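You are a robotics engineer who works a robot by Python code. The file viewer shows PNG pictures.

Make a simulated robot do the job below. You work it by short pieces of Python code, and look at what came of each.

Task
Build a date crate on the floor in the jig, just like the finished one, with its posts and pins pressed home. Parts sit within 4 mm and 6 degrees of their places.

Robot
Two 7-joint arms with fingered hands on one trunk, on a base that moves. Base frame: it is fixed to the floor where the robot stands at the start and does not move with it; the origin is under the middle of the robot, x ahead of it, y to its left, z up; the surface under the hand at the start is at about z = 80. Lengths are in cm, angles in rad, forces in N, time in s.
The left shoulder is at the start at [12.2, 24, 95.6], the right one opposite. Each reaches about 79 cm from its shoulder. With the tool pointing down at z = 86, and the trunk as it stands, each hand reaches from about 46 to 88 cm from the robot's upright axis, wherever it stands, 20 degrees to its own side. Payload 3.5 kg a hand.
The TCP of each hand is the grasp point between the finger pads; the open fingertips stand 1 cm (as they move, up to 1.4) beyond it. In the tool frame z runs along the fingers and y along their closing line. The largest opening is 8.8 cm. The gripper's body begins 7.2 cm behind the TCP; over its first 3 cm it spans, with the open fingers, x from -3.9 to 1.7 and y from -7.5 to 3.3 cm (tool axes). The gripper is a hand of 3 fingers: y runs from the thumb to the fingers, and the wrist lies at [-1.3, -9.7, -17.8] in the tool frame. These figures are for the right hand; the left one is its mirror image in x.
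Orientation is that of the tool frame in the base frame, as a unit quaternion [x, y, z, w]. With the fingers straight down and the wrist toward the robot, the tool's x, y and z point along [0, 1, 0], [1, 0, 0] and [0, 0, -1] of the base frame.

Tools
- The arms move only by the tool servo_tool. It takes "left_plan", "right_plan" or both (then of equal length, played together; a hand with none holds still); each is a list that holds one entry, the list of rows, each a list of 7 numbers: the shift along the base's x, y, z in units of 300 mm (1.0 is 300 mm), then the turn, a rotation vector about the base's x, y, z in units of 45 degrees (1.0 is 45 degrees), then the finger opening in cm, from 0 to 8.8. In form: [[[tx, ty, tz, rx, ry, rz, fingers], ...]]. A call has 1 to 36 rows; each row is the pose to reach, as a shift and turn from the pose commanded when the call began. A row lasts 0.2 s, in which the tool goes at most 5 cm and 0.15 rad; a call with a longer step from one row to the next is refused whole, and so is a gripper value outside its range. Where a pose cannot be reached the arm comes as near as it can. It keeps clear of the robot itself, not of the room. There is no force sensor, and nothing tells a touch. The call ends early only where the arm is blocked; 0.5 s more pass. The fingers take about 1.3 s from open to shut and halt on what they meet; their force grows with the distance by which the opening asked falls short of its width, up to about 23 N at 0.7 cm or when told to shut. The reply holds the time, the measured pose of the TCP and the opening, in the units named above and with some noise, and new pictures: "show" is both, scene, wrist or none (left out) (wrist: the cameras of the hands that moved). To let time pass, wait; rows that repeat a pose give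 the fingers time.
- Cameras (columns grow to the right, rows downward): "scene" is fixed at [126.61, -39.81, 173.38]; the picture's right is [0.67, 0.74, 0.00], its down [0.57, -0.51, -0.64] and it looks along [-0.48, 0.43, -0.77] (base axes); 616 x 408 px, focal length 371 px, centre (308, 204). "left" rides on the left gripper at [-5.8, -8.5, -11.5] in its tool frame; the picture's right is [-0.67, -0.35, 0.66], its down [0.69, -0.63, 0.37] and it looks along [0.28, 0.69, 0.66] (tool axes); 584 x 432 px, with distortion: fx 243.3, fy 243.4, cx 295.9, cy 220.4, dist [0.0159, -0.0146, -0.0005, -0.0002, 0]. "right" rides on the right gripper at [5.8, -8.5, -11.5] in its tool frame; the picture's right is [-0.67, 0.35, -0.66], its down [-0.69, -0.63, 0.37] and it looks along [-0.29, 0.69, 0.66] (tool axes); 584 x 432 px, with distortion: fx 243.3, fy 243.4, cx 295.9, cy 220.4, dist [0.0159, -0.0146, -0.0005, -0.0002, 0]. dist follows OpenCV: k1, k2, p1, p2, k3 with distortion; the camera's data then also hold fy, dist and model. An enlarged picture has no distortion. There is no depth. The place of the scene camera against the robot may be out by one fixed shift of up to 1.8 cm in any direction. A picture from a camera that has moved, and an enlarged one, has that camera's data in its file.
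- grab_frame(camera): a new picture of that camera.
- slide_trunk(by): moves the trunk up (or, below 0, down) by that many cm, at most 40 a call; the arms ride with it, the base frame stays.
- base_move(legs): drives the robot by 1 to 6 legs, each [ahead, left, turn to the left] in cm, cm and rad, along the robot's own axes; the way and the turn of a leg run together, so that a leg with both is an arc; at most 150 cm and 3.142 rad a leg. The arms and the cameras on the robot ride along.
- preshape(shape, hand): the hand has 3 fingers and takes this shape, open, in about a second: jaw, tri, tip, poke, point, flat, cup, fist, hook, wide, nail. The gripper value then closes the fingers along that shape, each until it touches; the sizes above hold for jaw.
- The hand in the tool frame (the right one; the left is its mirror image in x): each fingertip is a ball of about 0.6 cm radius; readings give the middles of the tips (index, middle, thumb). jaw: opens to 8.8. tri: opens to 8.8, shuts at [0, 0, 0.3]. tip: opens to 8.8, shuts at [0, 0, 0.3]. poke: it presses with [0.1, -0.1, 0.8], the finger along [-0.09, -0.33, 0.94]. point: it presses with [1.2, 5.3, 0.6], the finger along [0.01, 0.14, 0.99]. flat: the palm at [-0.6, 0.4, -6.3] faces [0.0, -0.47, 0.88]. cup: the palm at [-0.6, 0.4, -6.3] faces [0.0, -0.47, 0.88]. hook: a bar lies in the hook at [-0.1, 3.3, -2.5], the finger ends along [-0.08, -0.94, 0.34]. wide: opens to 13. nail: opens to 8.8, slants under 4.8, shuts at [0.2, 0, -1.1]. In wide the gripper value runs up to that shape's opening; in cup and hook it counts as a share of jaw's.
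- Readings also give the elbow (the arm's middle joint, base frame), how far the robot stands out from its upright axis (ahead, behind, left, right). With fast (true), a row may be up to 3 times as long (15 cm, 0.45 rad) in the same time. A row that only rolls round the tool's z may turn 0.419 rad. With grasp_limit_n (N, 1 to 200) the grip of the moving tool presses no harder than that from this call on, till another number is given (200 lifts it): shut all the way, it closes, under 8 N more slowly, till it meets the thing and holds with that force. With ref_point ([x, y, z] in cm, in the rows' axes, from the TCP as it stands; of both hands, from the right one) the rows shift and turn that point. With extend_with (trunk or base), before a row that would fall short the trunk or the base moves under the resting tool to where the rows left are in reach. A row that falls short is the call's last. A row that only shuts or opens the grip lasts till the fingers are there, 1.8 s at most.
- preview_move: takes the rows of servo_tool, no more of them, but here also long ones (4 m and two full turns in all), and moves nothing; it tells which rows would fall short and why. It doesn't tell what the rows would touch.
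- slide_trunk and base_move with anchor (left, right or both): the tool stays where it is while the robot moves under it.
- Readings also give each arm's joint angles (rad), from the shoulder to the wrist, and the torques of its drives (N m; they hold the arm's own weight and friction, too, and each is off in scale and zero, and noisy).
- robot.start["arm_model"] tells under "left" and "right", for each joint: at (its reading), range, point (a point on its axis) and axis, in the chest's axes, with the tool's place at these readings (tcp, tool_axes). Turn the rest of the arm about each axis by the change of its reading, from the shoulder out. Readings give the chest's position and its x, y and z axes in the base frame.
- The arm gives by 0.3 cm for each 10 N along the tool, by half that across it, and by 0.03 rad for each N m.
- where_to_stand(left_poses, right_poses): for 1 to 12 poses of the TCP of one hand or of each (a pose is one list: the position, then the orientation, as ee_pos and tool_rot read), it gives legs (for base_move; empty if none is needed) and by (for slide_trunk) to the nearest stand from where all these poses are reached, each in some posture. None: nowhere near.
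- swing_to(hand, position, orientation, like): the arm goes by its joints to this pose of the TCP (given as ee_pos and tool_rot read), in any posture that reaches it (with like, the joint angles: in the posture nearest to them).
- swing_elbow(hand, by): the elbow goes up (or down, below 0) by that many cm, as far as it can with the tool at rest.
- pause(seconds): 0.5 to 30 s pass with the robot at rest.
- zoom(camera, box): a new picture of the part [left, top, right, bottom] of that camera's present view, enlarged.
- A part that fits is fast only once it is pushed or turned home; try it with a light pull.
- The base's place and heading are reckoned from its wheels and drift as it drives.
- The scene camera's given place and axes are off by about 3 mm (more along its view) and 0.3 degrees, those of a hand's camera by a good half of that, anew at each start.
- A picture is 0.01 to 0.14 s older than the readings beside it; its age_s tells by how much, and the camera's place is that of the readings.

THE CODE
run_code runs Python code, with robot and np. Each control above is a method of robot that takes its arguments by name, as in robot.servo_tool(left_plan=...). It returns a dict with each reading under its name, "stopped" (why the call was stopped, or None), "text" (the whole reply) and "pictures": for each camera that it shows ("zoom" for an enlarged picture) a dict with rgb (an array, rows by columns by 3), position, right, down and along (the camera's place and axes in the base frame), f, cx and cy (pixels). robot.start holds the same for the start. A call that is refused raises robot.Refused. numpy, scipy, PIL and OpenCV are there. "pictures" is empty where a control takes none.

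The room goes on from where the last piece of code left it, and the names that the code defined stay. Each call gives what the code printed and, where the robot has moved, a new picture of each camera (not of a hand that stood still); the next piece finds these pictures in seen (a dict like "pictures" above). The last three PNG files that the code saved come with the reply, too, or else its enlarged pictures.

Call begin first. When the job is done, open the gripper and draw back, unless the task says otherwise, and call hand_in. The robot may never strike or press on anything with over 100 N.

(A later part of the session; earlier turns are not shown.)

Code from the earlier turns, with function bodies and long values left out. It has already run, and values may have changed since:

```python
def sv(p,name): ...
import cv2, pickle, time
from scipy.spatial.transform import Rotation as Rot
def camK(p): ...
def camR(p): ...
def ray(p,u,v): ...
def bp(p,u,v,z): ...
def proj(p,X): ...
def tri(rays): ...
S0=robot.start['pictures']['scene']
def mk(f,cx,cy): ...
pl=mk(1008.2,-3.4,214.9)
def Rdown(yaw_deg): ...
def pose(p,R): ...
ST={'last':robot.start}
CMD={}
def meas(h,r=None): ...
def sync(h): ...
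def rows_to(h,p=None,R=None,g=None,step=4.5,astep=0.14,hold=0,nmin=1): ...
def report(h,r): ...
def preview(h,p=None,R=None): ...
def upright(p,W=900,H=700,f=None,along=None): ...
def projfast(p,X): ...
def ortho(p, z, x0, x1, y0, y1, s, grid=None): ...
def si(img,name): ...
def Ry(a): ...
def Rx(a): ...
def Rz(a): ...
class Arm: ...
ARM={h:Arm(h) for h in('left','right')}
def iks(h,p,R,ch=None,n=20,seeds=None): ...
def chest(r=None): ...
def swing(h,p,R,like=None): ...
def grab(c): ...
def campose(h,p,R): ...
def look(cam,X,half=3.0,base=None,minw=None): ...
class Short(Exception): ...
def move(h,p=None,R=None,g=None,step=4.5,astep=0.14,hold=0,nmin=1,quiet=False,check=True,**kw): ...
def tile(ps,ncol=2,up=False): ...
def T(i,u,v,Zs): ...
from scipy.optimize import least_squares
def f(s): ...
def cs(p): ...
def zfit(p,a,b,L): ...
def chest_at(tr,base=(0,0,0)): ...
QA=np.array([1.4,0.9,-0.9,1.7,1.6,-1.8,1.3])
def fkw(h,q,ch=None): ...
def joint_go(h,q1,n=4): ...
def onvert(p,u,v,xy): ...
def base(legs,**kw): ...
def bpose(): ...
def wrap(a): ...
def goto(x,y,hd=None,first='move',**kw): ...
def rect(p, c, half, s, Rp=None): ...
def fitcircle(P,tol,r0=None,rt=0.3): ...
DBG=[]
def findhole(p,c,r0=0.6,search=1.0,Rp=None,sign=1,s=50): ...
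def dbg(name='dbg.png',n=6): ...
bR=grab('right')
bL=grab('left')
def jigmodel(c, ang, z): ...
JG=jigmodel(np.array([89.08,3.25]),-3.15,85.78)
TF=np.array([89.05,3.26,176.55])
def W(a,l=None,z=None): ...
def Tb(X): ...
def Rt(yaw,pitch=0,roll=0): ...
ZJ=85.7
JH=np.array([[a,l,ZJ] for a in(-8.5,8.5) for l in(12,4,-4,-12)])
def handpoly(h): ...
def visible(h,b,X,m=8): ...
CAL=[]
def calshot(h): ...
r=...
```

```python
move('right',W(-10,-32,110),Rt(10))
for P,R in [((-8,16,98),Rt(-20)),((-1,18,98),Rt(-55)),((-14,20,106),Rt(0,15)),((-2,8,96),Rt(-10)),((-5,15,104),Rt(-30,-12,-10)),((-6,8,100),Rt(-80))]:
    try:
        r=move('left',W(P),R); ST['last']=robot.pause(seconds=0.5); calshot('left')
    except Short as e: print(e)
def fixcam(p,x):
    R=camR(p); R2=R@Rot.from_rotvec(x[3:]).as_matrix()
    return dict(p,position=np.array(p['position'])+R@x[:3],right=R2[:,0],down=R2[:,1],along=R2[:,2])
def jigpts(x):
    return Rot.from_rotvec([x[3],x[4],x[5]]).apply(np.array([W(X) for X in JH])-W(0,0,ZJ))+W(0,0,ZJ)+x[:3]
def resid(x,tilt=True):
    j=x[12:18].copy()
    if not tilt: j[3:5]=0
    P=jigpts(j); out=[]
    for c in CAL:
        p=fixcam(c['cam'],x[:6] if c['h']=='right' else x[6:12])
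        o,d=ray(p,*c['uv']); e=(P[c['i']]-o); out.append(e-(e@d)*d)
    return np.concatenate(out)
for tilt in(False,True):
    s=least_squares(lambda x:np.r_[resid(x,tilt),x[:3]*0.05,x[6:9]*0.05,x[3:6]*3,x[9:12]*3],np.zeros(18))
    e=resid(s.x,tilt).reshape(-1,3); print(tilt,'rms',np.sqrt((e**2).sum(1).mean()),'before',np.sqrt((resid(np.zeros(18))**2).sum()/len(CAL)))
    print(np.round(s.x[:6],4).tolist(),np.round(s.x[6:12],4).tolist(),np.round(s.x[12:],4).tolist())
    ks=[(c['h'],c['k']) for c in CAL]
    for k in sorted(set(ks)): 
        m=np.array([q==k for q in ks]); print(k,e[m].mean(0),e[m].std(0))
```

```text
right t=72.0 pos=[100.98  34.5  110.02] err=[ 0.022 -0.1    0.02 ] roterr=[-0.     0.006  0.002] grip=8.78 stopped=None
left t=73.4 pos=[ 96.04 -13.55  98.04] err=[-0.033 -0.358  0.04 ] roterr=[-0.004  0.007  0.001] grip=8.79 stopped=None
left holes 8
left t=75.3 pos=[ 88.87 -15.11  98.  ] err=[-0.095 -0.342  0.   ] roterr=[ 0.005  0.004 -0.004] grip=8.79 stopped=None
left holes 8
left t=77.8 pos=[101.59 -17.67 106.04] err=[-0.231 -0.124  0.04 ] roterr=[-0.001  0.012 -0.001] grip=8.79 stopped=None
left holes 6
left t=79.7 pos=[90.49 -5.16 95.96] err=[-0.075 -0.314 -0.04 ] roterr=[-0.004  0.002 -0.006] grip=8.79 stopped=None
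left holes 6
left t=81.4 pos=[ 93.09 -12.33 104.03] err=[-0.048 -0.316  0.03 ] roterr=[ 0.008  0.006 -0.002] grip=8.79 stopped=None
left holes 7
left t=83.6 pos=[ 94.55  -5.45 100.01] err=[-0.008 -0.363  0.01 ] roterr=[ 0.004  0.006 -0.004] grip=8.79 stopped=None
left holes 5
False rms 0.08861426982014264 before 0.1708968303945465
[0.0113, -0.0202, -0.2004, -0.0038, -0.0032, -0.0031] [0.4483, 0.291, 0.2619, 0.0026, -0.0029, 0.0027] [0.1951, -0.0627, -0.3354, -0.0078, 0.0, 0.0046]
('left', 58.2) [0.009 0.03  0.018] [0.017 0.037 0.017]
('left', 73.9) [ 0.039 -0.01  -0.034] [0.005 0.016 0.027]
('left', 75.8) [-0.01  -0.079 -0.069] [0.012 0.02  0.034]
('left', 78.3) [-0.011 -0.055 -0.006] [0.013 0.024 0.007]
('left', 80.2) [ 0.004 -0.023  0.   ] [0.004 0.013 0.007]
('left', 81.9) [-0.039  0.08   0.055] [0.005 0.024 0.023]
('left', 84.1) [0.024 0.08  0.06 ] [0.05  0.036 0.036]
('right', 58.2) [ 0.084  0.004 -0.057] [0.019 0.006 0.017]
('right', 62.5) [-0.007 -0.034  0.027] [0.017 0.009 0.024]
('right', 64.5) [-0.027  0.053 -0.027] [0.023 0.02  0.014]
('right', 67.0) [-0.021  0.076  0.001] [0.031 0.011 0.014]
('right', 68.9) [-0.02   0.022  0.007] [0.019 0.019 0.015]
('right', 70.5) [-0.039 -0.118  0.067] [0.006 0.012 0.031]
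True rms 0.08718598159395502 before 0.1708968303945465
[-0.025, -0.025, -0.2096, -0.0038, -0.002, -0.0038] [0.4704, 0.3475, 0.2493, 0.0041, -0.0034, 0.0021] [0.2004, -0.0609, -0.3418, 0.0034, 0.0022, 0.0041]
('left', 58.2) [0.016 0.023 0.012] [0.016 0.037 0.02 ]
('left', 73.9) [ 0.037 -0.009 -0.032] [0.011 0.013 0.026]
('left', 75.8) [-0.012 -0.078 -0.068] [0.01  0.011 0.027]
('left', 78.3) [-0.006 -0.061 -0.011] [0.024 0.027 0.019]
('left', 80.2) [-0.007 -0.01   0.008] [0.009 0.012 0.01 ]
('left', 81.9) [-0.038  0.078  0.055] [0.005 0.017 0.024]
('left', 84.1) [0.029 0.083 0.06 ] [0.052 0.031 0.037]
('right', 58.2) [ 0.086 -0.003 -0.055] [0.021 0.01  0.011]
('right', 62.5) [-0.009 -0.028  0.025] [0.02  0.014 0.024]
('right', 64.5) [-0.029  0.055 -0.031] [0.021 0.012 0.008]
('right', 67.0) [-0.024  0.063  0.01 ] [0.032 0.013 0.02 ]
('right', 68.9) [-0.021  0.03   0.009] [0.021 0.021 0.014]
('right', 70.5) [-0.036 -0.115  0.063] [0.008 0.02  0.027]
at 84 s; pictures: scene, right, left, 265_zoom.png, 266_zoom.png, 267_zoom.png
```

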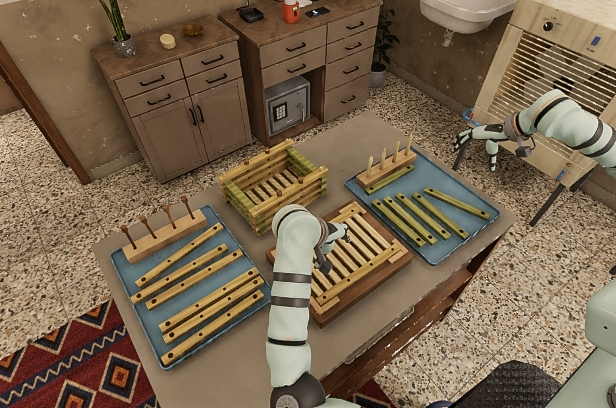

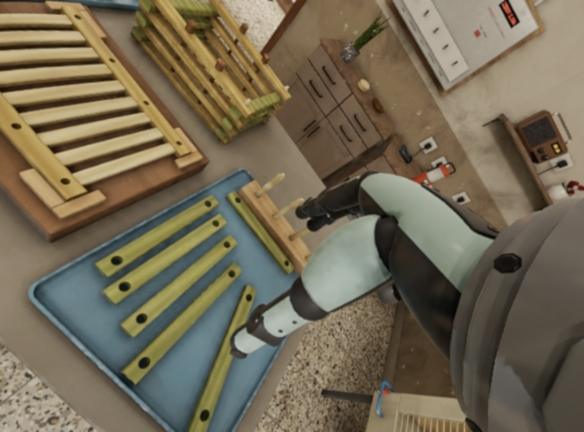

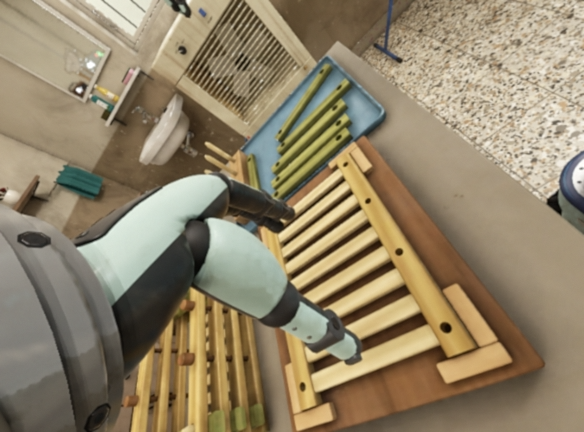

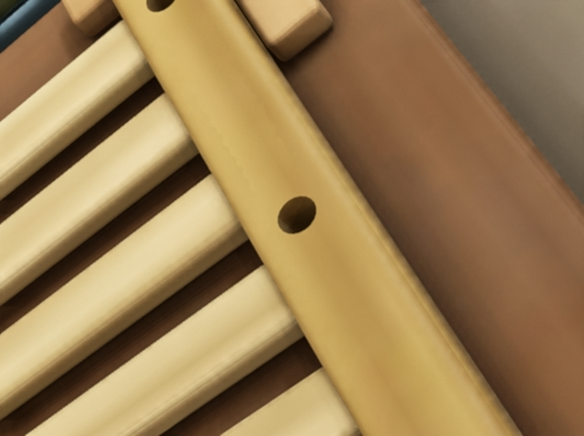

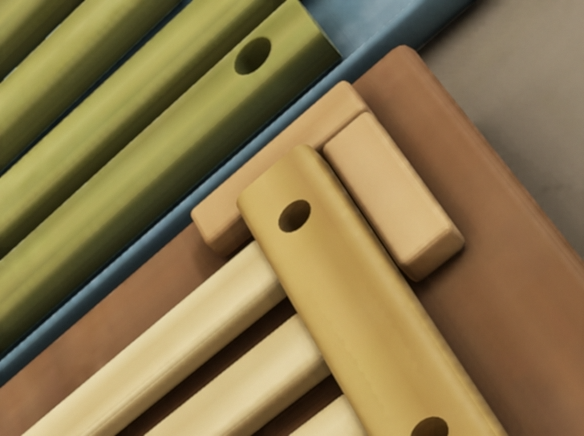

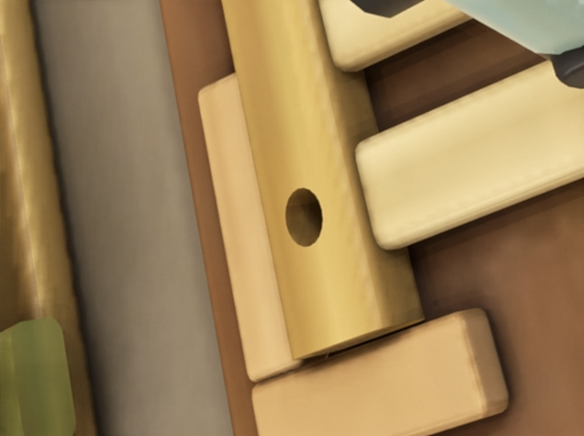

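```python
s=least_squares(lambda x:np.r_[resid(x,False),x[:3]*0.25,x[6:9]*0.25,x[3:6]*14,x[9:12]*14],np.zeros(18))
print(np.round(s.x[:6],4).tolist(),np.round(s.x[6:12],4).tolist(),np.round(s.x[12:],4).tolist(),np.sqrt((resid(s.x,False)**2).sum()/len(CAL)))
HE={'right':s.x[:6].copy(),'left':s.x[6:12].copy()}
TF=TF+np.array([s.x[12],s.x[13],np.degrees(s.x[17])]); ZJ+=s.x[14]; JH[:,2]=ZJ; print(TF,ZJ)
def fc(h,p):
    return fixcam(p,HE[h]) if h in HE else p
def grab(c): return fc(c,robot.grab_frame(camera=c)['pictures'][c])
_look0=look
def look(cam,X,half=3.0,base=None):
    return fc(cam,_look0(cam,X,half,base))
def btab():
    b=bpose(); t=Tb([b[0],b[1],0]); return np.array([t[0],t[1],np.degrees(wrap(b[2]-np.radians(TF[2])))])
print('base in table frame',btab())
def reach(h,P,yaw,st,tr,pitch=0,roll=0):
    c,C=chest_at(tr,st); R=Rz(yaw)*Ry(-pitch)*Rx(roll)*Rdown(0); a=ARM[h]
    q,e,m,sv_,PP=a.ik(C.T@(np.array(P,float)-c),C.T@R.as_matrix(),QA)
    return q,e,m,sv_,c+C@PP[3]
def show(h,L,st,tr):
    print('stand',st,'trunk',tr)
    for P,yaw in L:
        q,e,m,sv_,el=reach(h,P,yaw,st,tr); print('   ',P,yaw,'e%.2f m%.2f sv%.1f'%(e,m,sv_),q,el)
L=[((17.5,-27.6,91.5),0),((17.5,-45.6,91.5),-15),((17.5,-45.6,104),-15),((8.5,12,97),35),((-8.5,12,97),45),((-8.5,-12,97),20),((8.5,-12,97),15)]
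show('right',L,(-56,-4,0),4)
show('right',L,(-56,-4,0),8)
```

```text
[0.0158, -0.0023, -0.1975, -0.0031, -0.003, -0.0029] [0.4114, 0.2588, 0.2481, 0.0019, -0.0023, 0.0025] [0.1894, -0.0588, -0.3149, -0.7273, 0.0, 0.0049] 0.08880940454304553
[ 89.239   3.201 176.834] 85.3850845917083
base in table frame [-64.196  -1.667  -0.935]
stand (-56, -4, 0) trunk 4
    (17.5, -27.6, 91.5) 0 e0.00 m1.06 sv7.5 [ 1.567  0.797 -0.615  1.091  1.372 -1.659  0.956] [-17.143 -39.1    99.358]
    (17.5, -45.6, 91.5) -15 e0.00 m0.82 sv5.6 [ 1.483  0.891 -0.297  0.853  1.183 -1.649  0.757] [-18.99  -42.694  99.045]
    (17.5, -45.6, 104) -15 e0.00 m0.44 sv2.2 [ 1.881  0.798 -0.061  0.47   0.91  -1.785  0.592] [-17.053 -37.666 109.005]
    (8.5, 12, 97) 35 e0.00 m0.51 sv3.6 [ 2.065  0.11  -0.891  0.625  1.549 -1.483  0.754] [-17.399 -15.068 107.203]
    (-8.5, 12, 97) 45 e0.00 m0.81 sv9.3 [ 2.014  0.405 -1.062  1.59   1.718 -1.641  1.347] [-15.145 -23.62  107.809]
    (-8.5, -12, 97) 20 e0.00 m0.32 sv8.5 [ 1.842  1.113 -0.979  2.193  1.881 -1.813  1.733] [-20.521 -44.382 108.638]
    (8.5, -12, 97) 15 e0.00 m1.04 sv9.3 [ 1.774  0.813 -0.894  1.475  1.663 -1.758  1.27 ] [-16.358 -37.428 104.549]
stand (-56, -4, 0) trunk 8
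    (17.5, -27.6, 91.5) 0 e0.00 m0.91 sv6.4 [ 1.459  0.682 -0.585  0.942  1.236 -1.509  0.827] [-18.819 -37.05  102.23 ]
    (17.5, -45.6, 91.5) -15 e0.00 m0.62 sv4.0 [ 1.426  0.762 -0.227  0.654  1.003 -1.461  0.602] [-19.918 -40.122 103.02 ]
    (17.5, -45.6, 104) -15 e0.00 m0.22 sv0.5 [ 1.85   0.785 -0.503  0.25   1.192 -1.486  0.485] [-18.9   -36.585 114.54 ]
    (8.5, 12, 97) 35 e0.00 m0.39 sv1.9 [ 1.979  0.008 -0.945  0.42   1.545 -1.305  0.578] [-20.365 -13.036 110.683]
    (-8.5, 12, 97) 45 e0.00 m0.77 sv8.9 [ 1.859  0.371 -1.116  1.561  1.595 -1.532  1.276] [-16.938 -23.952 109.854]
    (-8.5, -12, 97) 20 e0.00 m0.34 sv8.4 [ 1.623  1.044 -0.986  2.17   1.696 -1.757  1.677] [-22.    -44.364 109.619]
    (8.5, -12, 97) 15 e0.00 m1.10 sv9.0 [ 1.609  0.733 -0.88   1.411  1.525 -1.657  1.184] [-18.23  -36.715 106.272]
at 84 s; pictures: none, as the robot has not moved
```

```python
def trunk(by):
    r=robot.slide_trunk(by=float(by)); ST['last']=r
    for h in CMD: sync(h)
    print('trunk',r['trunk travel left (down, up)'],r['stopped'],r['chest position'])
def gotab(a,l,hd=0,first='move',**kw):
    w=W(a,l,0); return goto(w[0],w[1],TF[2]+hd,first,**kw)
move('left',W(-8,28,110),Rt(-20))
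move('right',W(-5,-28,111),Rt(10))
trunk(-6)
gotab(-56,-4,0)
print(btab(),ST['last']['stands out'])
def register(h,pts,r0=0.45,search=1.2,apply=True,zoomhalf=2.0):
    # pts: table coordinates of holes; fits TF from one camera
    global TF
    b=grab(h);A=[];B=[]
    for X in pts:
        Xw=W(X)
        if visible(h,b,Xw):
            f=findhole(look(h,Xw,zoomhalf,b),Xw,r0,search)
            if f['q']>0.85 and abs(f['r']/r0-1)<0.12: A.append(X[:2]);B.append(f['X'][:2])
    A=np.array(A);B=np.array(B)
    if len(A)<2: print('too few',len(A)); return None
    a=A-A.mean(0);bb=B-B.mean(0); t=np.arctan2((a[:,0]*bb[:,1]-a[:,1]*bb[:,0]).sum(),(a*bb).sum())
    M=np.array([[np.cos(t),-np.sin(t)],[np.sin(t),np.cos(t)]]); c=B.mean(0)-M@A.mean(0)
    new=np.array([c[0],c[1],np.degrees(t)%360]); print(h,'n',len(A),'change',new-TF,'res',np.abs(A@M.T+c-B).max(),'scale',np.sqrt((bb**2).sum()/(a**2).sum()))
    if apply: TF=new
    return new
register('left',JH,apply=False);register('right',JH);DBG.clear()
b=grab('right')
PZ=[look('right',W(17.5,l,87),6,b) for l in(-30.6,-42)]
si(tile(PZ),'a.png')
```

```text
left t=86.2 pos=[ 95.49 -25.49 110.04] err=[-0.191 -0.292  0.04 ] roterr=[ 0.     0.007 -0.004] grip=8.79 stopped=None
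right t=87.0 pos=[ 95.83  30.67 110.93] err=[ 0.052 -0.212 -0.07 ] roterr=[-0.    -0.    -0.003] grip=8.78 stopped=None
trunk [-10.8, 34.7] None [147.33, 2.53, 101.95]
base [144.96, 3.84, 3.091] stopped None t 90.3
[-55.6    -3.716   0.268] [66.4, 25.4, 55.0, 53.9]
left n 4 change [ 0.048 -0.109  0.14 ] res 0.06411273229913306 scale 0.9949538132648799
right n 3 change [-0.037 -0.061  0.129] res 0.008316317472476964 scale 1.0009460520296296
at 90 s; pictures: scene, right, left, a.png
```

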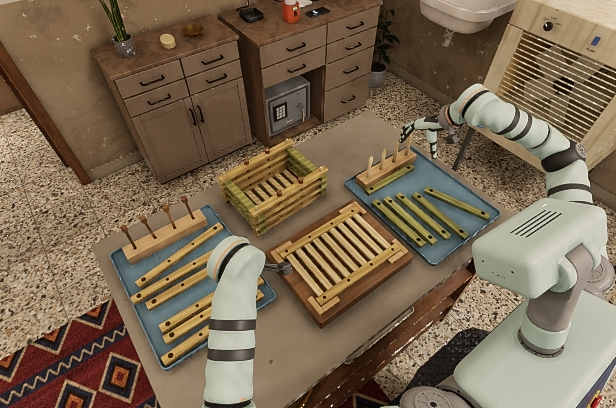

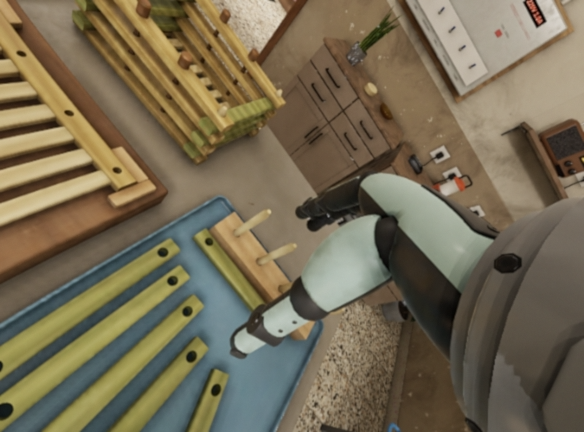

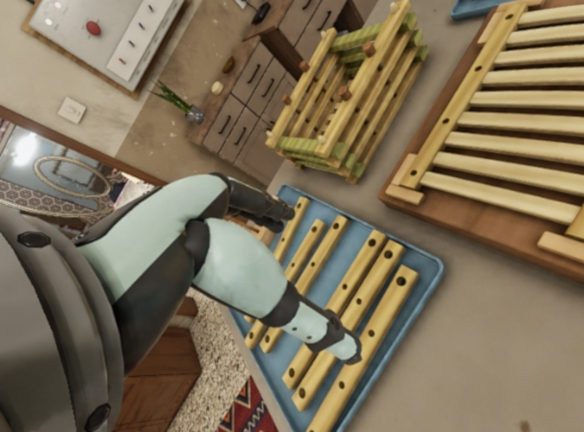

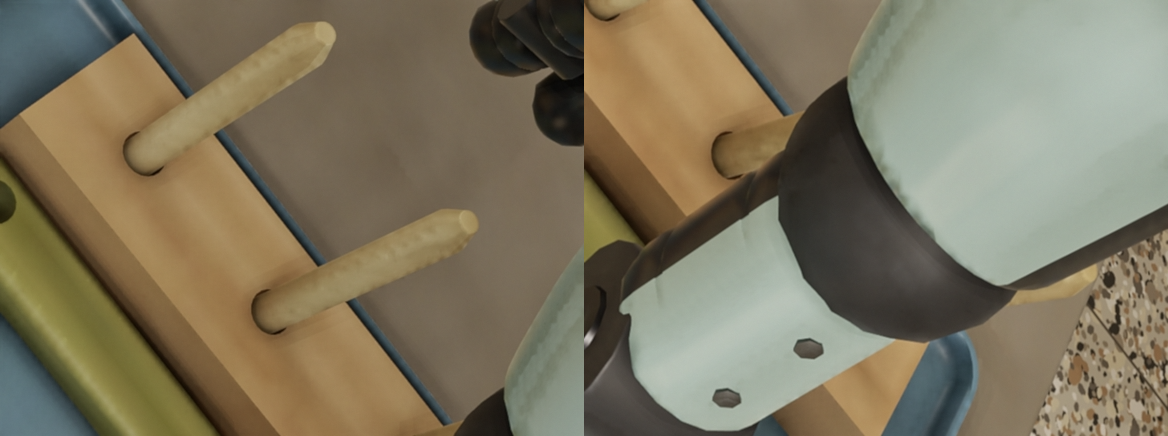

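```python
def camT(p):
    # camera dict: base frame -> table frame
    M=Rz(-TF[2]).as_matrix(); return dict(p,position=Tb(p['position']),right=M@p['right'],down=M@p['down'],along=M@p['along'])
def camW(p):
    M=Rz(TF[2]).as_matrix(); return dict(p,position=W(p['position']),right=M@p['right'],down=M@p['down'],along=M@p['along'])
TF0=np.array([92.0,4.1,174.4])
_t=TF.copy(); TF=TF0; SCT=camT(cs({k:v for k,v in S0.items() if k!='rgb'})); TF=_t
raw=robot.grab_frame(camera='scene')['pictures']['scene']; print(raw['position'],raw['along'])
def fc(h,p):
    if h=='scene':
        w=camW(SCT); return dict(p,position=w['position'],right=w['right'],down=w['down'],along=w['along'])
    return fixcam(p,HE[h])
b=grab('scene'); SO=[]
for X in JH:
    z=look('scene',W(X),2,b); f=findhole(z,W(X),0.45,1.5); print(Tb(f['X'])-X,f['r'],f['q'])
    SO.append((X,proj(b,f['X'])[0]))
def fitscene(SO):
    def rs(x):
        p=fixcam(SCT,x); return np.r_[np.concatenate([proj(p,X)[0]-uv for X,uv in SO])/0.1,x[:3]/1.0,x[3:]/0.006]
    s=least_squares(rs,np.zeros(6)); print(s.x,np.abs(s.fun[:-6]).max()*0.1); return fixcam(SCT,s.x)
SCT=fitscene(SO); DBG.clear()
move('right',W(0,-50,106),Rt(5))
ST['last']=robot.pause(seconds=0.5)
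b=grab('right');bs=grab('scene')
PZ2=[look('right',W(17.5,l,90),5,b) for l in(-30.6,-42)]+[look('scene',W(17.5,l,89),6,bs) for l in(-30.6,-42)]
si(tile(PZ2),'a.png')
```

```text
[126.62 -39.84 173.38] [-0.476  0.429 -0.767]
[-0.142 -0.055  0.   ] 0.4586691890643963 1.0
[-0.131 -0.076  0.   ] 0.4391198571154748 1.0
[-0.119 -0.103  0.   ] 0.438842132633435 1.0
[-0.105 -0.132  0.   ] 0.45826536610211316 1.0
[-0.061 -0.07   0.   ] 0.45805601395772094 1.0
[-0.048 -0.102  0.   ] 0.43846896693195 1.0
[-0.039 -0.131  0.   ] 0.43733899997660736 1.0
[-0.016 -0.171  0.   ] 0.45793912019094307 1.0
[-0.211 -0.388  0.366 -0.004  0.001 -0.   ] 0.027903728499723
right t=91.8 pos=[ 92.16  53.31 106.12] err=[0.308 0.24  0.12 ] roterr=[0.004 0.004 0.005] grip=8.78 stopped=None
at 92 s; pictures: scene, right, a.png
```

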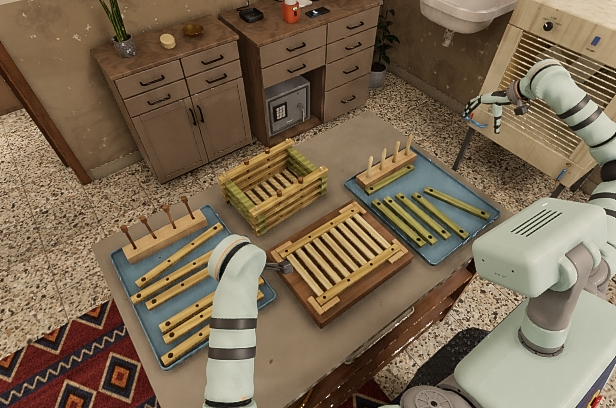

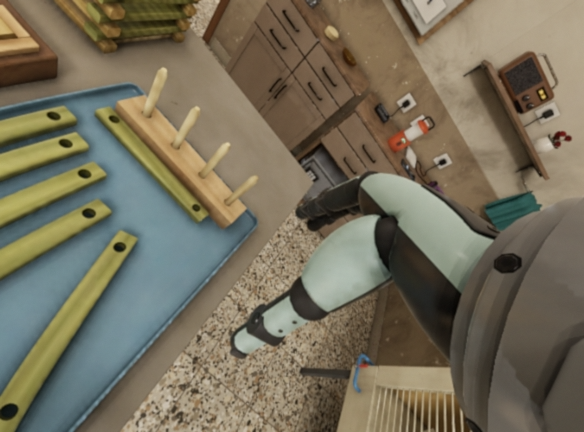

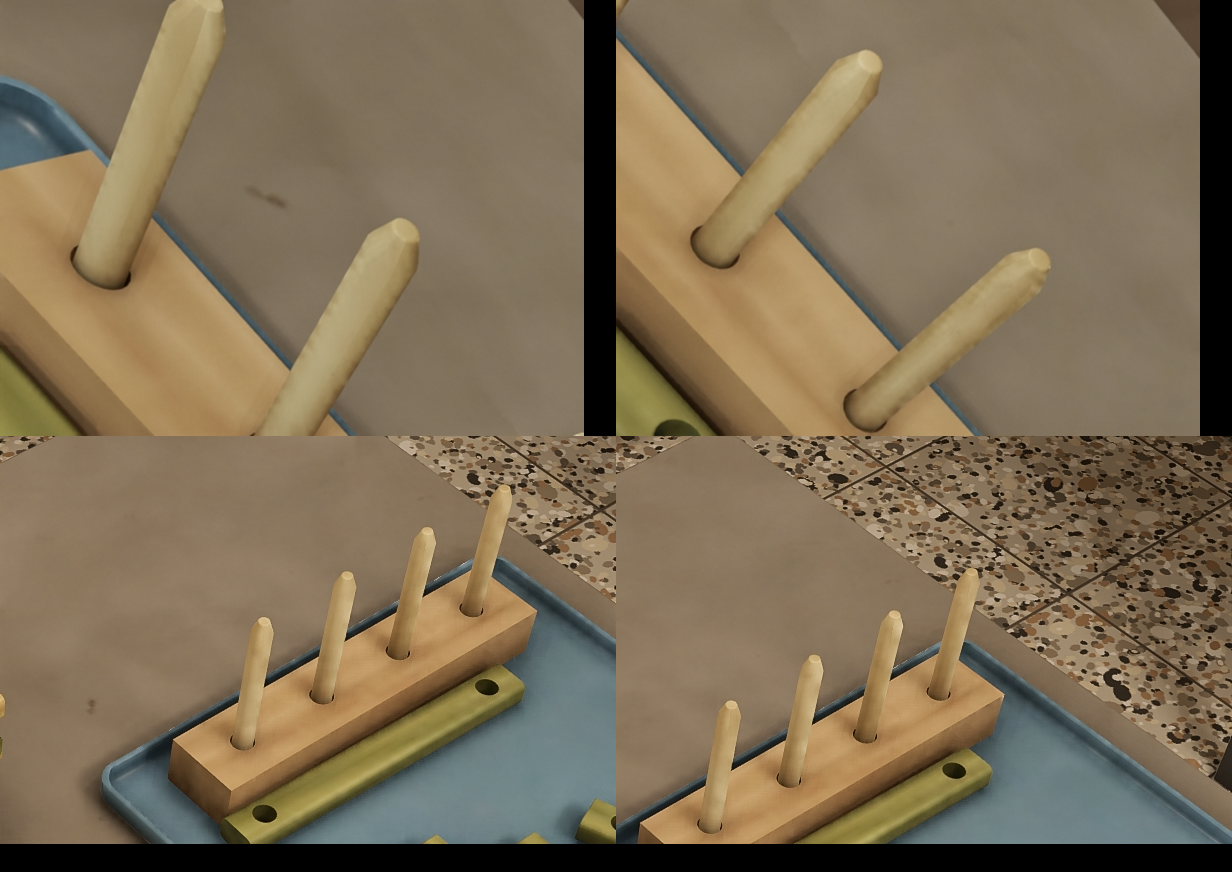

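```python
tips=[[ray(PZ[0],324,33),ray(PZ2[0],209,3),ray(PZ2[2],264,185)],[ray(PZ[0],467,222),ray(PZ2[0],406,230),ray(PZ2[2],347,139)],[ray(PZ2[1],253,62),ray(PZ2[2],427,95)],[ray(PZ2[1],424,260),ray(PZ2[2],505,52)]]
POSTS=[]
for t in tips:
    X,e=tri(t); POSTS.append(Tb(X)); print(Tb(X),np.round(e,3))
for t in tips[:2]: print('wrist only',Tb(tri(t[:2])[0]))
for t in [[ray(PZ[0],146,154),ray(PZ2[0],101,267),ray(PZ2[2],243,306)],[ray(PZ[0],273,311),ray(PZ2[2],322,260)],[ray(PZ2[1],99,247),ray(PZ2[2],399,217)],[ray(PZ2[1],249,409),ray(PZ2[2],471,174)]]:
    X,e=tri(t); print('base',Tb(X),np.round(e,3))
def s2t(p,uv,z): 
    return Tb(bp(fc('scene',p),*uv,z))
GRN=[]
for a,b_ in [((168,174),(269,115)),((188,214),(297,312)),((221,207),(328,304)),((253,196),(365,290)),((298,195),(413,289)),((331,177),(472,239))]:
    hs=[]
    for uv in(a,b_):
        X=W(s2t(pl,uv,82.5)); f=findhole(look('scene',X,2,bs),X,0.68,0.8); rays=[f['ray']]
        if visible('right',b,X):
            g=findhole(look('right',X,2,b),X,0.68,0.8); P,e=tri([f['ray'],g['ray']]); print(Tb(P),np.round(e,3),f['r'],g['r'],f['q'],g['q'])
        hs.append(Tb(f['X']))
    GRN.append(np.array(hs)); print('  slat',hs,np.linalg.norm(hs[0]-hs[1]))
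dbg()
```

```text
[ 17.646 -26.884  92.341] [0.036 0.022 0.02 ]
[ 17.611 -32.851  92.4  ] [0.027 0.028 0.002]
[ 17.616 -38.856  92.383] [0.006 0.006]
[ 17.604 -44.9    92.419] [0.023 0.023]
wrist only [ 17.725 -26.854  92.263]
wrist only [ 17.617 -32.85   92.396]
base [ 17.599 -26.889  83.338] [0.042 0.013 0.048]
base [ 17.627 -32.907  83.338] [0.052 0.052]
base [ 17.545 -38.898  83.334] [0.055 0.055]
base [ 17.62  -44.869  83.318] [0.04 0.04]
[ 13.848 -25.325  81.742] [0.012 0.012] 0.6601174586463615 0.6537794220952513 1.0 1.0
[ 13.495 -42.353  81.722] [0.014 0.014] 0.6587251614978392 0.6543520639013632 1.0 1.0
  slat [array([ 13.416, -24.783,  82.5  ]), array([ 13.056, -41.653,  82.5  ])] 16.873783297675782
[  7.698 -22.767  81.758] [0.009 0.009] 0.6614107584104697 0.6546338825649752 1.0 1.0
  slat [array([  7.323, -22.255,  82.5  ]), array([ -9.546, -22.209,  82.5  ])] 16.868597021250842
[  6.268 -26.51   81.754] [0.015 0.015] 0.6611443330059734 0.6555415323036784 1.0 1.0
  slat [array([  5.909, -25.966,  82.5  ]), array([-10.959, -25.606,  82.5  ])] 16.87174517734448
[  5.168 -30.82   81.758] [0.016 0.016] 0.6618013863482305 0.6569787663750195 1.0 1.0
  slat [array([  4.82 , -30.244,  82.5  ]), array([-12.051, -30.252,  82.5  ])] 16.871270694533305
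[  2.117 -35.29   81.758] [0.016 0.016] 0.6599548166109352 0.658527401756376 1.0 1.0
  slat [array([  1.794, -34.676,  82.5  ]), array([-15.074, -34.659,  82.5  ])] 16.868439029902234
[  1.633 -40.591  81.749] [0.019 0.019] 0.6606532280631597 0.659617139436786 1.0 1.0
  slat [array([  1.313, -39.925,  82.5  ]), array([-14.572, -45.602,  82.5  ])] 16.86979765336407
at 92 s; pictures: dbg.png
```

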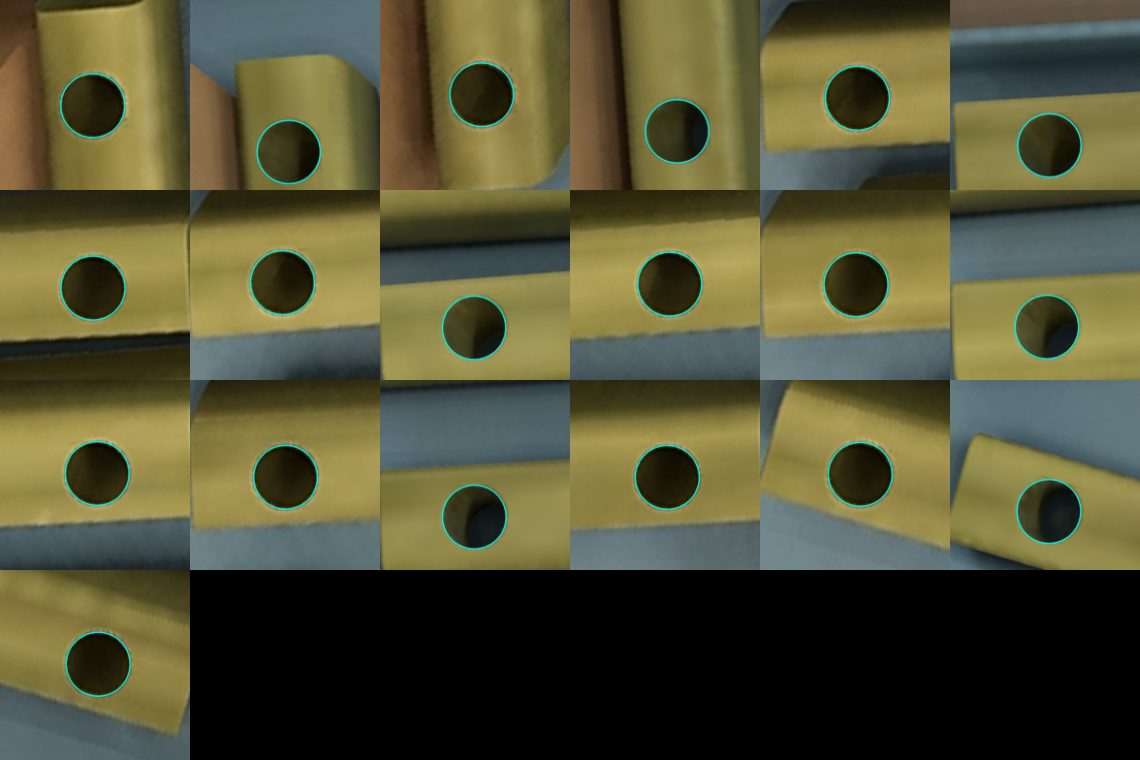

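```python
ZT=81.75
move('right',W(-2,-14,100),Rt(50))
ims=[]
for shp in('tri','jaw'):
    r=robot.preshape(shape=shp,hand='right'); ST['last']=r
    for g in (4,2.3,1.2):
        r=move('right',g=g,quiet=True); print(shp,g,r['right_grip_width'],r['right_fingertips'])
    p,R=meas('right'); ims+= [look('right',p,4),look('scene',p+[0,0,2],6)]
si(tile(ims),'a.png')
```

```text
right t=95.1 pos=[ 92.45  17.19 100.26] err=[0.509 0.175 0.26 ] roterr=[ 0.002 -0.001  0.004] grip=8.78 stopped=None
tri 4 3.96 [[0.64, 2.59, 0.29], [-0.67, 2.6, 0.22], [-0.02, -2.56, 0.21]]
tri 2.3 2.32 [[0.78, 1.71, 0.32], [-0.7, 1.82, 0.26], [0.04, -1.72, 0.2]]
tri 1.2 1.33 [[0.66, 1.11, 0.33], [-0.73, 1.13, 0.37], [-0.01, -1.12, 0.26]]
jaw 4 3.93 [[0.5, 2.58, 0.24], [-0.86, 2.59, 0.32], [0.02, -2.6, 0.21]]
jaw 2.3 2.07 [[0.5, 1.35, 0.27], [-0.86, 1.65, 0.32], [-0.03, -1.41, 0.26]]
jaw 1.2 0.97 [[0.49, 1.1, 0.3], [-0.94, 1.14, 0.28], [0.01, -1.18, 0.36]]
at 106 s; pictures: scene, right, a.png
```

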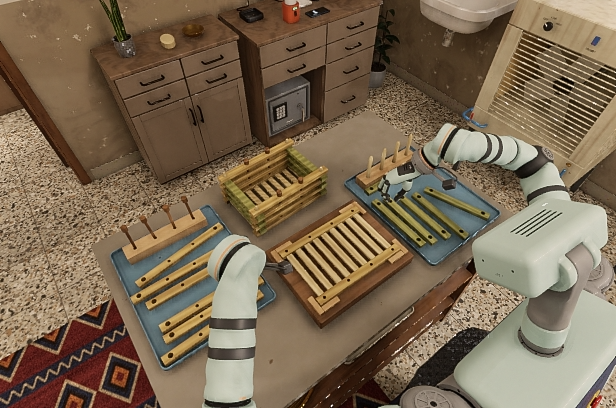

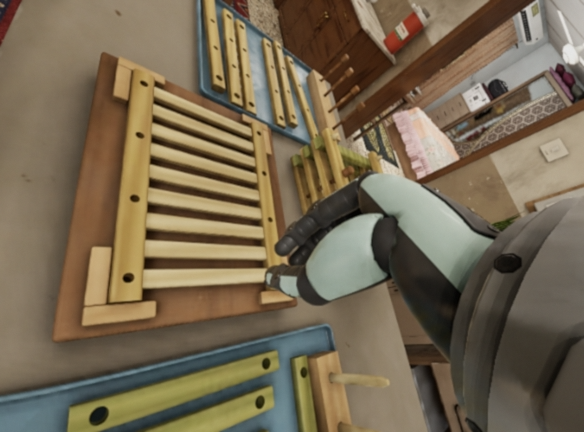

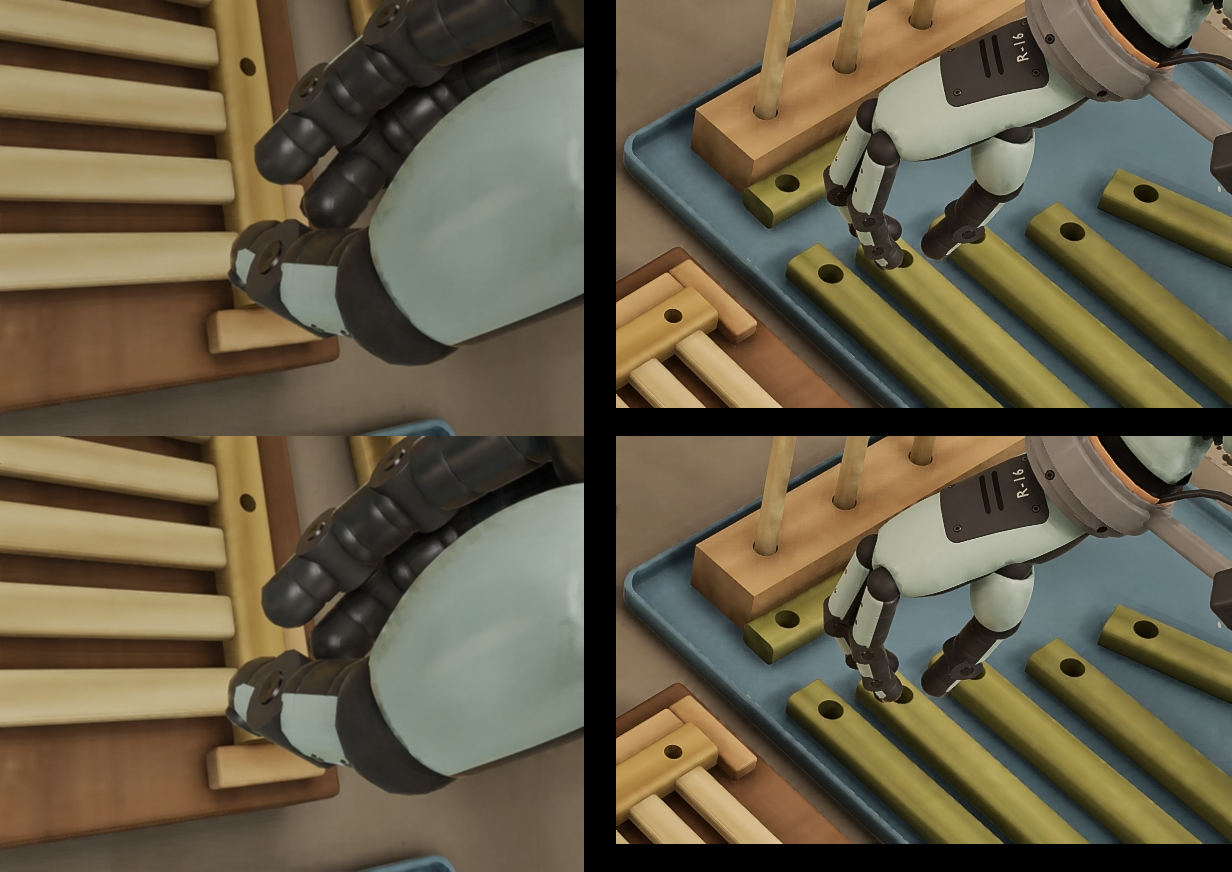

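```python
def settle(t=0.5):
    ST['last']=robot.pause(seconds=t); return ST['last']
def go(h,P=None,R=None,g=None,tol=0.06,atol=0.004,n=3,quiet=False,**kw):
    # closed loop on the measured pose (free air only)
    P=meas(h)[0] if P is None else np.array(P,float); R=meas(h)[1] if R is None else R
    for k in range(n+1):
        sync(h); p,Rm=meas(h)
        if k>0 and np.linalg.norm(p-P)<tol and (Rm*R.inv()).magnitude()<atol: break
        move(h,P,R,g,quiet=True,hold=1,check=(k==0),**kw)
    p,Rm=meas(h)
    if not quiet: print(h,'at',Tb(p),'err',p-P,(Rm*R.inv()).as_rotvec(),'tries',k,'grip',ST['last'][h+'_grip_width'],'t',ST['last']['time_s'])
    return ST['last']
def rel(h,d=(0,0,0),rv=(0,0,0),g=None,**kw):
    c=CMD[h]; return move(h,c['p']+np.array(d,float),Rot.from_rotvec(rv)*c['R'],g,**kw)
def grip(h,g,lim=None):
    kw={} if lim is None else {'grasp_limit_n':lim}
    r=move(h,g=g,quiet=True,check=False,**kw); print(h,'grip',r[h+'_grip_width'],r[h+'_fingertips']); return r
ST['last']=robot.preshape(shape='tri',hand='right')
CMD['right']['g']=4.0
P=POSTS[0]
go('right',W(P[0],P[1],100),Rt(0),g=4.0,n=0)
go('right',W(P[0],P[1],94.5),Rt(0))
go('right',W(P[0],P[1],89.7),Rt(0),step=1.5)
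p,R=meas('right'); si(tile([look('right',p,4),look('scene',p,5)]),'a.png'); print(ST['last']['right_joint angles'])
```

```text
right at [ 17.568 -26.826  99.84 ] err [ 0.074 -0.062 -0.16 ] [ 0.006  0.003 -0.001] tries 0 grip 3.72 t 108.8
right at [ 17.595 -26.945  94.44 ] err [ 0.054  0.058 -0.06 ] [0.    0.003 0.002] tries 3 grip 3.74 t 111.5
right at [ 17.85  -26.852  89.68 ] err [-0.206 -0.022 -0.02 ] [-0.    -0.006 -0.001] tries 3 grip 3.74 t 114.4
[1.688, 0.939, -1.026, 1.243, 1.532, -1.491, 1.122]
at 114 s; pictures: scene, right, a.png
```

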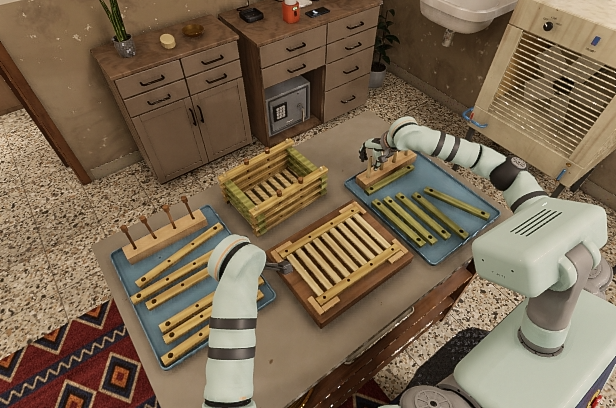

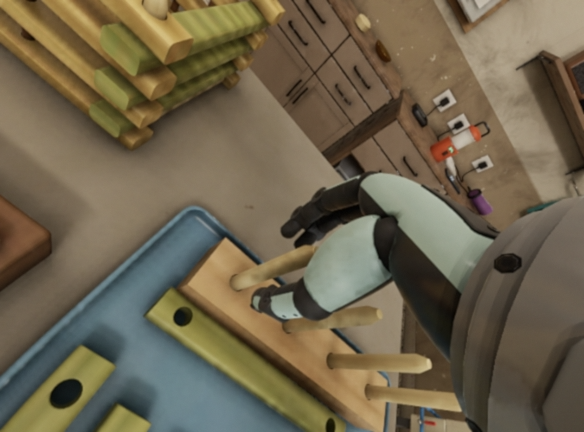

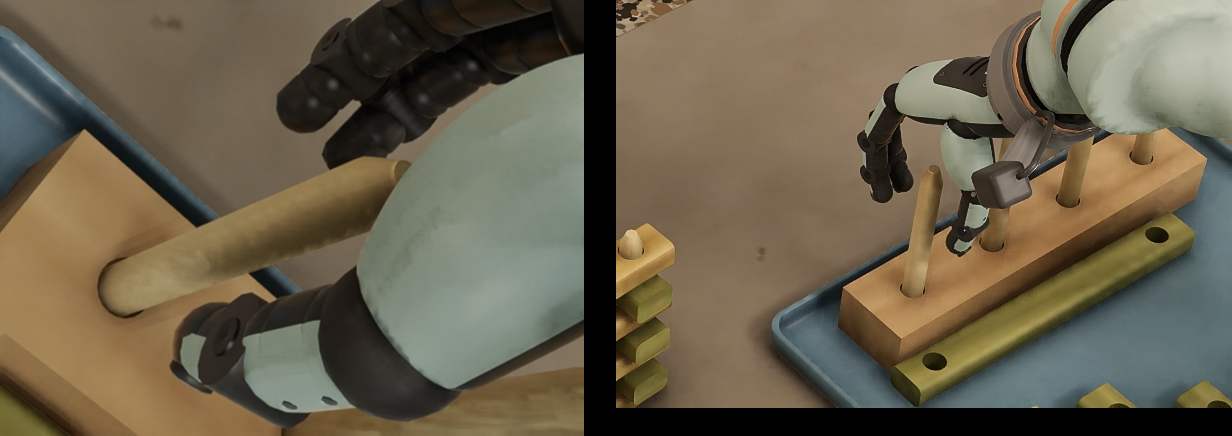

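```python
def log(tag):
    r=ST['last']; p,R=meas('right'); print(tag,Tb(p),(R*Rt(0).inv()).as_rotvec(),r['right_joint angles'],r['chest position'])
log('now')
settle(1);log('after 1s')
settle(1);log('after 2s')
def dT(a,l,z): return W(a,l,z)-W(0,0,0)
for d in [(-0.1,0,0),(-0.1,0,0),(0.1,0,0),(0.1,0,0),(0,0.1,0),(0,0.1,0),(0,-0.1,0),(0,-0.1,0),(0,0,0.1),(0,0,-0.1)]:
    rel('right',dT(*d),quiet=True,check=False); log(str(d)); 
settle(1);log('after 1s')
```

```text
now [ 17.85  -26.852  89.68 ] [-0.    -0.006 -0.001] [1.688, 0.939, -1.026, 1.243, 1.532, -1.491, 1.122] [138.55, 6.18, 102.25]
after 1s [ 17.841 -26.862  89.68 ] [-0.    -0.003 -0.001] [1.688, 0.939, -1.026, 1.243, 1.532, -1.491, 1.122] [138.56, 6.19, 102.25]
after 2s [ 17.841 -26.862  89.68 ] [-0.    -0.003 -0.001] [1.688, 0.939, -1.026, 1.243, 1.532, -1.491, 1.122] [138.55, 6.19, 102.25]
(-0.1, 0, 0) [ 17.448 -26.813  89.82 ] [-0.    -0.003 -0.001] [1.686, 0.942, -1.026, 1.251, 1.532, -1.492, 1.127] [138.56, 6.19, 102.25]
(-0.1, 0, 0) [ 17.436 -26.783  89.84 ] [-0.    -0.003 -0.001] [1.686, 0.946, -1.026, 1.258, 1.532, -1.494, 1.133] [138.56, 6.19, 102.25]
(0.1, 0, 0) [ 17.516 -26.789  89.81 ] [-0.    -0.006 -0.001] [1.686, 0.942, -1.026, 1.25, 1.534, -1.494, 1.127] [138.55, 6.19, 102.25]
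(0.1, 0, 0) [ 17.729 -26.828  89.75 ] [-0.    -0.006 -0.001] [1.688, 0.939, -1.025, 1.241, 1.532, -1.492, 1.122] [138.55, 6.19, 102.25]
(0, 0.1, 0) [ 17.835 -26.752  89.85 ] [-0.    -0.003 -0.001] [1.688, 0.937, -1.026, 1.244, 1.532, -1.494, 1.127] [138.56, 6.19, 102.25]
(0, 0.1, 0) [ 17.548 -26.627  89.72 ] [-0.    -0.006 -0.001] [1.688, 0.935, -1.026, 1.243, 1.531, -1.492, 1.127] [138.55, 6.19, 102.25]
(0, -0.1, 0) [ 17.548 -26.627  89.72 ] [-0.    -0.006 -0.001] [1.688, 0.935, -1.026, 1.243, 1.531, -1.492, 1.127] [138.55, 6.19, 102.25]
(0, -0.1, 0) [ 17.665 -26.761  89.78 ] [-0.    -0.003 -0.001] [1.686, 0.939, -1.025, 1.244, 1.531, -1.492, 1.124] [138.55, 6.19, 102.25]
(0, 0, 0.1) [ 17.596 -26.785  89.91 ] [-0.    -0.003 -0.001] [1.689, 0.937, -1.025, 1.241, 1.532, -1.494, 1.122] [138.55, 6.19, 102.25]
(0, 0, -0.1) [ 17.695 -26.75   89.85 ] [-0.    -0.003 -0.001] [1.688, 0.939, -1.025, 1.243, 1.532, -1.492, 1.124] [138.55, 6.19, 102.25]
after 1s [ 17.695 -26.75   89.86 ] [-0.    -0.003 -0.001] [1.688, 0.939, -1.025, 1.243, 1.532, -1.492, 1.124] [138.55, 6.19, 102.25]
at 122 s; pictures: scene
```

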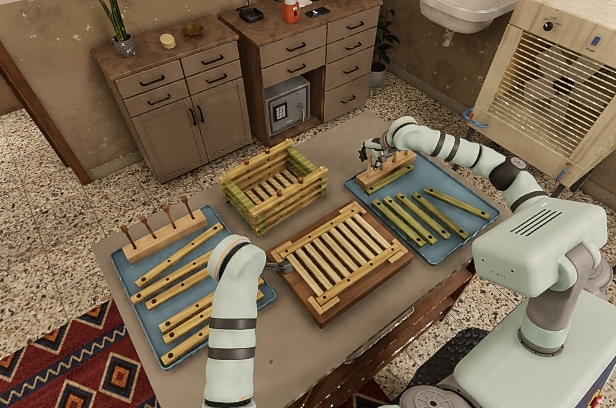

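```python
b0=grab('right'); c0=CMD['right']['p'].copy()
H1=W(13.848,-25.325,ZT); H2=W(7.698,-22.767,ZT)
def probe(tag):
    b=grab('right'); out=[]
    for Hh in(H1,H2):
        z=look('right',Hh,1.5,b); z=dict(z,position=b0['position'],right=b0['right'],down=b0['down'],along=b0['along'])
        f=findhole(z,Hh,0.665,0.9); out.append(np.r_[-(Tb(f['X'])-Tb(Hh))[:2],f['r']])
    p,R,_,_=fkw('right',ST['last']['right_joint angles'])
    print(tag,'cmd',Tb(CMD['right']['p'])-Tb(c0),'seen',out,'meas',Tb(meas('right')[0])-Tb(c0),'fk',Tb(p)-Tb(c0))
probe('0')
for d in [(-0.1,0,0),(-0.1,0,0),(0.05,0,0),(0.05,0,0),(0.1,0,0),(0,0.1,0),(0,0.1,0),(0,-0.05,0),(0,-0.05,0),(0,-0.1,0)]:
    rel('right',dT(*d),quiet=True,check=False); probe(str(d))
DBG.clear(); si(np.zeros((4,4,3),np.uint8),'n.png')
```

```text
0 cmd [0. 0. 0.] seen [array([-0.016,  0.054,  0.684]), array([0.075, 0.027, 0.685])] meas [0.049 0.134 0.16 ] fk [ 2.908  0.039 -0.337]
(-0.1, 0, 0) cmd [-0.1  0.   0. ] seen [array([-0.086,  0.083,  0.683]), array([0.002, 0.059, 0.685])] meas [-0.086  0.217  0.06 ] fk [ 2.773  0.059 -0.379]
(-0.1, 0, 0) cmd [-0.2  0.   0. ] seen [array([-0.188,  0.098,  0.683]), array([-0.104,  0.078,  0.684])] meas [-0.231  0.11   0.1  ] fk [ 2.689  0.142 -0.322]
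(0.05, 0, 0) cmd [-0.15  0.    0.  ] seen [array([-0.231,  0.084,  0.683]), array([-0.147,  0.064,  0.684])] meas [-0.23  0.1   0.1 ] fk [ 2.692  0.107 -0.327]
(0.05, 0, 0) cmd [-0.1  0.   0. ] seen [array([-0.155,  0.069,  0.682]), array([-0.072,  0.047,  0.685])] meas [0.003 0.232 0.12 ] fk [ 2.765  0.046 -0.41 ]
(0.1, 0, 0) cmd [-0.  0.  0.] seen [array([-0.109,  0.088,  0.682]), array([-0.03 ,  0.063,  0.684])] meas [0.003 0.232 0.13 ] fk [ 2.775  0.047 -0.41 ]
(0, 0.1, 0) cmd [-0.   0.1  0. ] seen [array([-0.081,  0.165,  0.685]), array([0.019, 0.136, 0.686])] meas [-0.022  0.141  0.09 ] fk [ 2.856  0.211 -0.359]
(0, 0.1, 0) cmd [-0.   0.2  0. ] seen [array([-0.046,  0.207,  0.683]), array([0.041, 0.182, 0.685])] meas [-0.08   0.288  0.23 ] fk [ 2.871  0.267 -0.4  ]
(0, -0.05, 0) cmd [-0.    0.15  0.  ] seen [array([-0.032,  0.227,  0.682]), array([0.054, 0.205, 0.685])] meas [-0.09   0.297  0.24 ] fk [ 2.871  0.267 -0.4  ]
(0, -0.05, 0) cmd [-0.   0.1  0. ] seen [array([0.009, 0.149, 0.683]), array([0.093, 0.125, 0.684])] meas [0.046 0.174 0.14 ] fk [ 2.896  0.173 -0.421]
(0, -0.1, 0) cmd [-0.  0.  0.] seen [array([0.026, 0.124, 0.682]), array([0.109, 0.104, 0.684])] meas [0.018 0.143 0.15 ] fk [ 2.883  0.124 -0.376]
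at 126 s; pictures: scene
```

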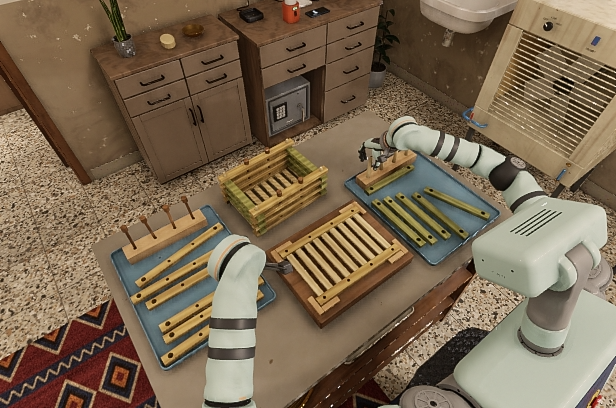

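```python
def chest(r=None):
    r=r or ST['last']; C=np.array(r['chest axes']).T; return np.array(r['chest position'])+C@np.array([-1.79,0,0]),C
rel('right',dT(-0.05,-0.17,0),quiet=True)
CMD['right']['p']=W(17.646,-26.884,89.8); CMD['right']['R']=Rt(0)
grip('right',2.0)
grip('right',0)
p,R=meas('right'); ims=[look('right',p+[0,0,-2],4),look('scene',p,5)]
move('right',W(17.646,-26.884,93.8),step=0.8)
move('right',W(17.646,-26.884,98),step=2)
print(ST['last']['right_grip_width'],ST['last']['right_fingertips'])
p,R=meas('right'); ims+=[look('right',p+[0,0,-7],3),look('scene',p+[0,0,-4],5)]
si(tile(ims),'a.png')
```

```text
right grip 1.94 [[0.63, 1.22, 0.15], [-0.76, 1.21, 0.18], [0.1, -0.96, 0.13]]
right grip 0.6 [[0.79, 0.96, 0.41], [-0.8, 0.22, 0.11], [0.0, -0.64, 0.09]]
right t=130.9 pos=[73.08 31.04 93.84] err=[0.074 0.118 0.04 ] roterr=[ 0.004  0.004 -0.004] grip=0.0 stopped=None
right t=131.9 pos=[73.03 30.93 98.04] err=[0.024 0.008 0.04 ] roterr=[ 0.003  0.003 -0.004] grip=0.0 stopped=None
0.0 [[0.72, 0.13, 0.33], [-0.97, 0.0, 0.16], [-0.12, 0.13, -0.07]]
at 132 s; pictures: scene, right, a.png
```

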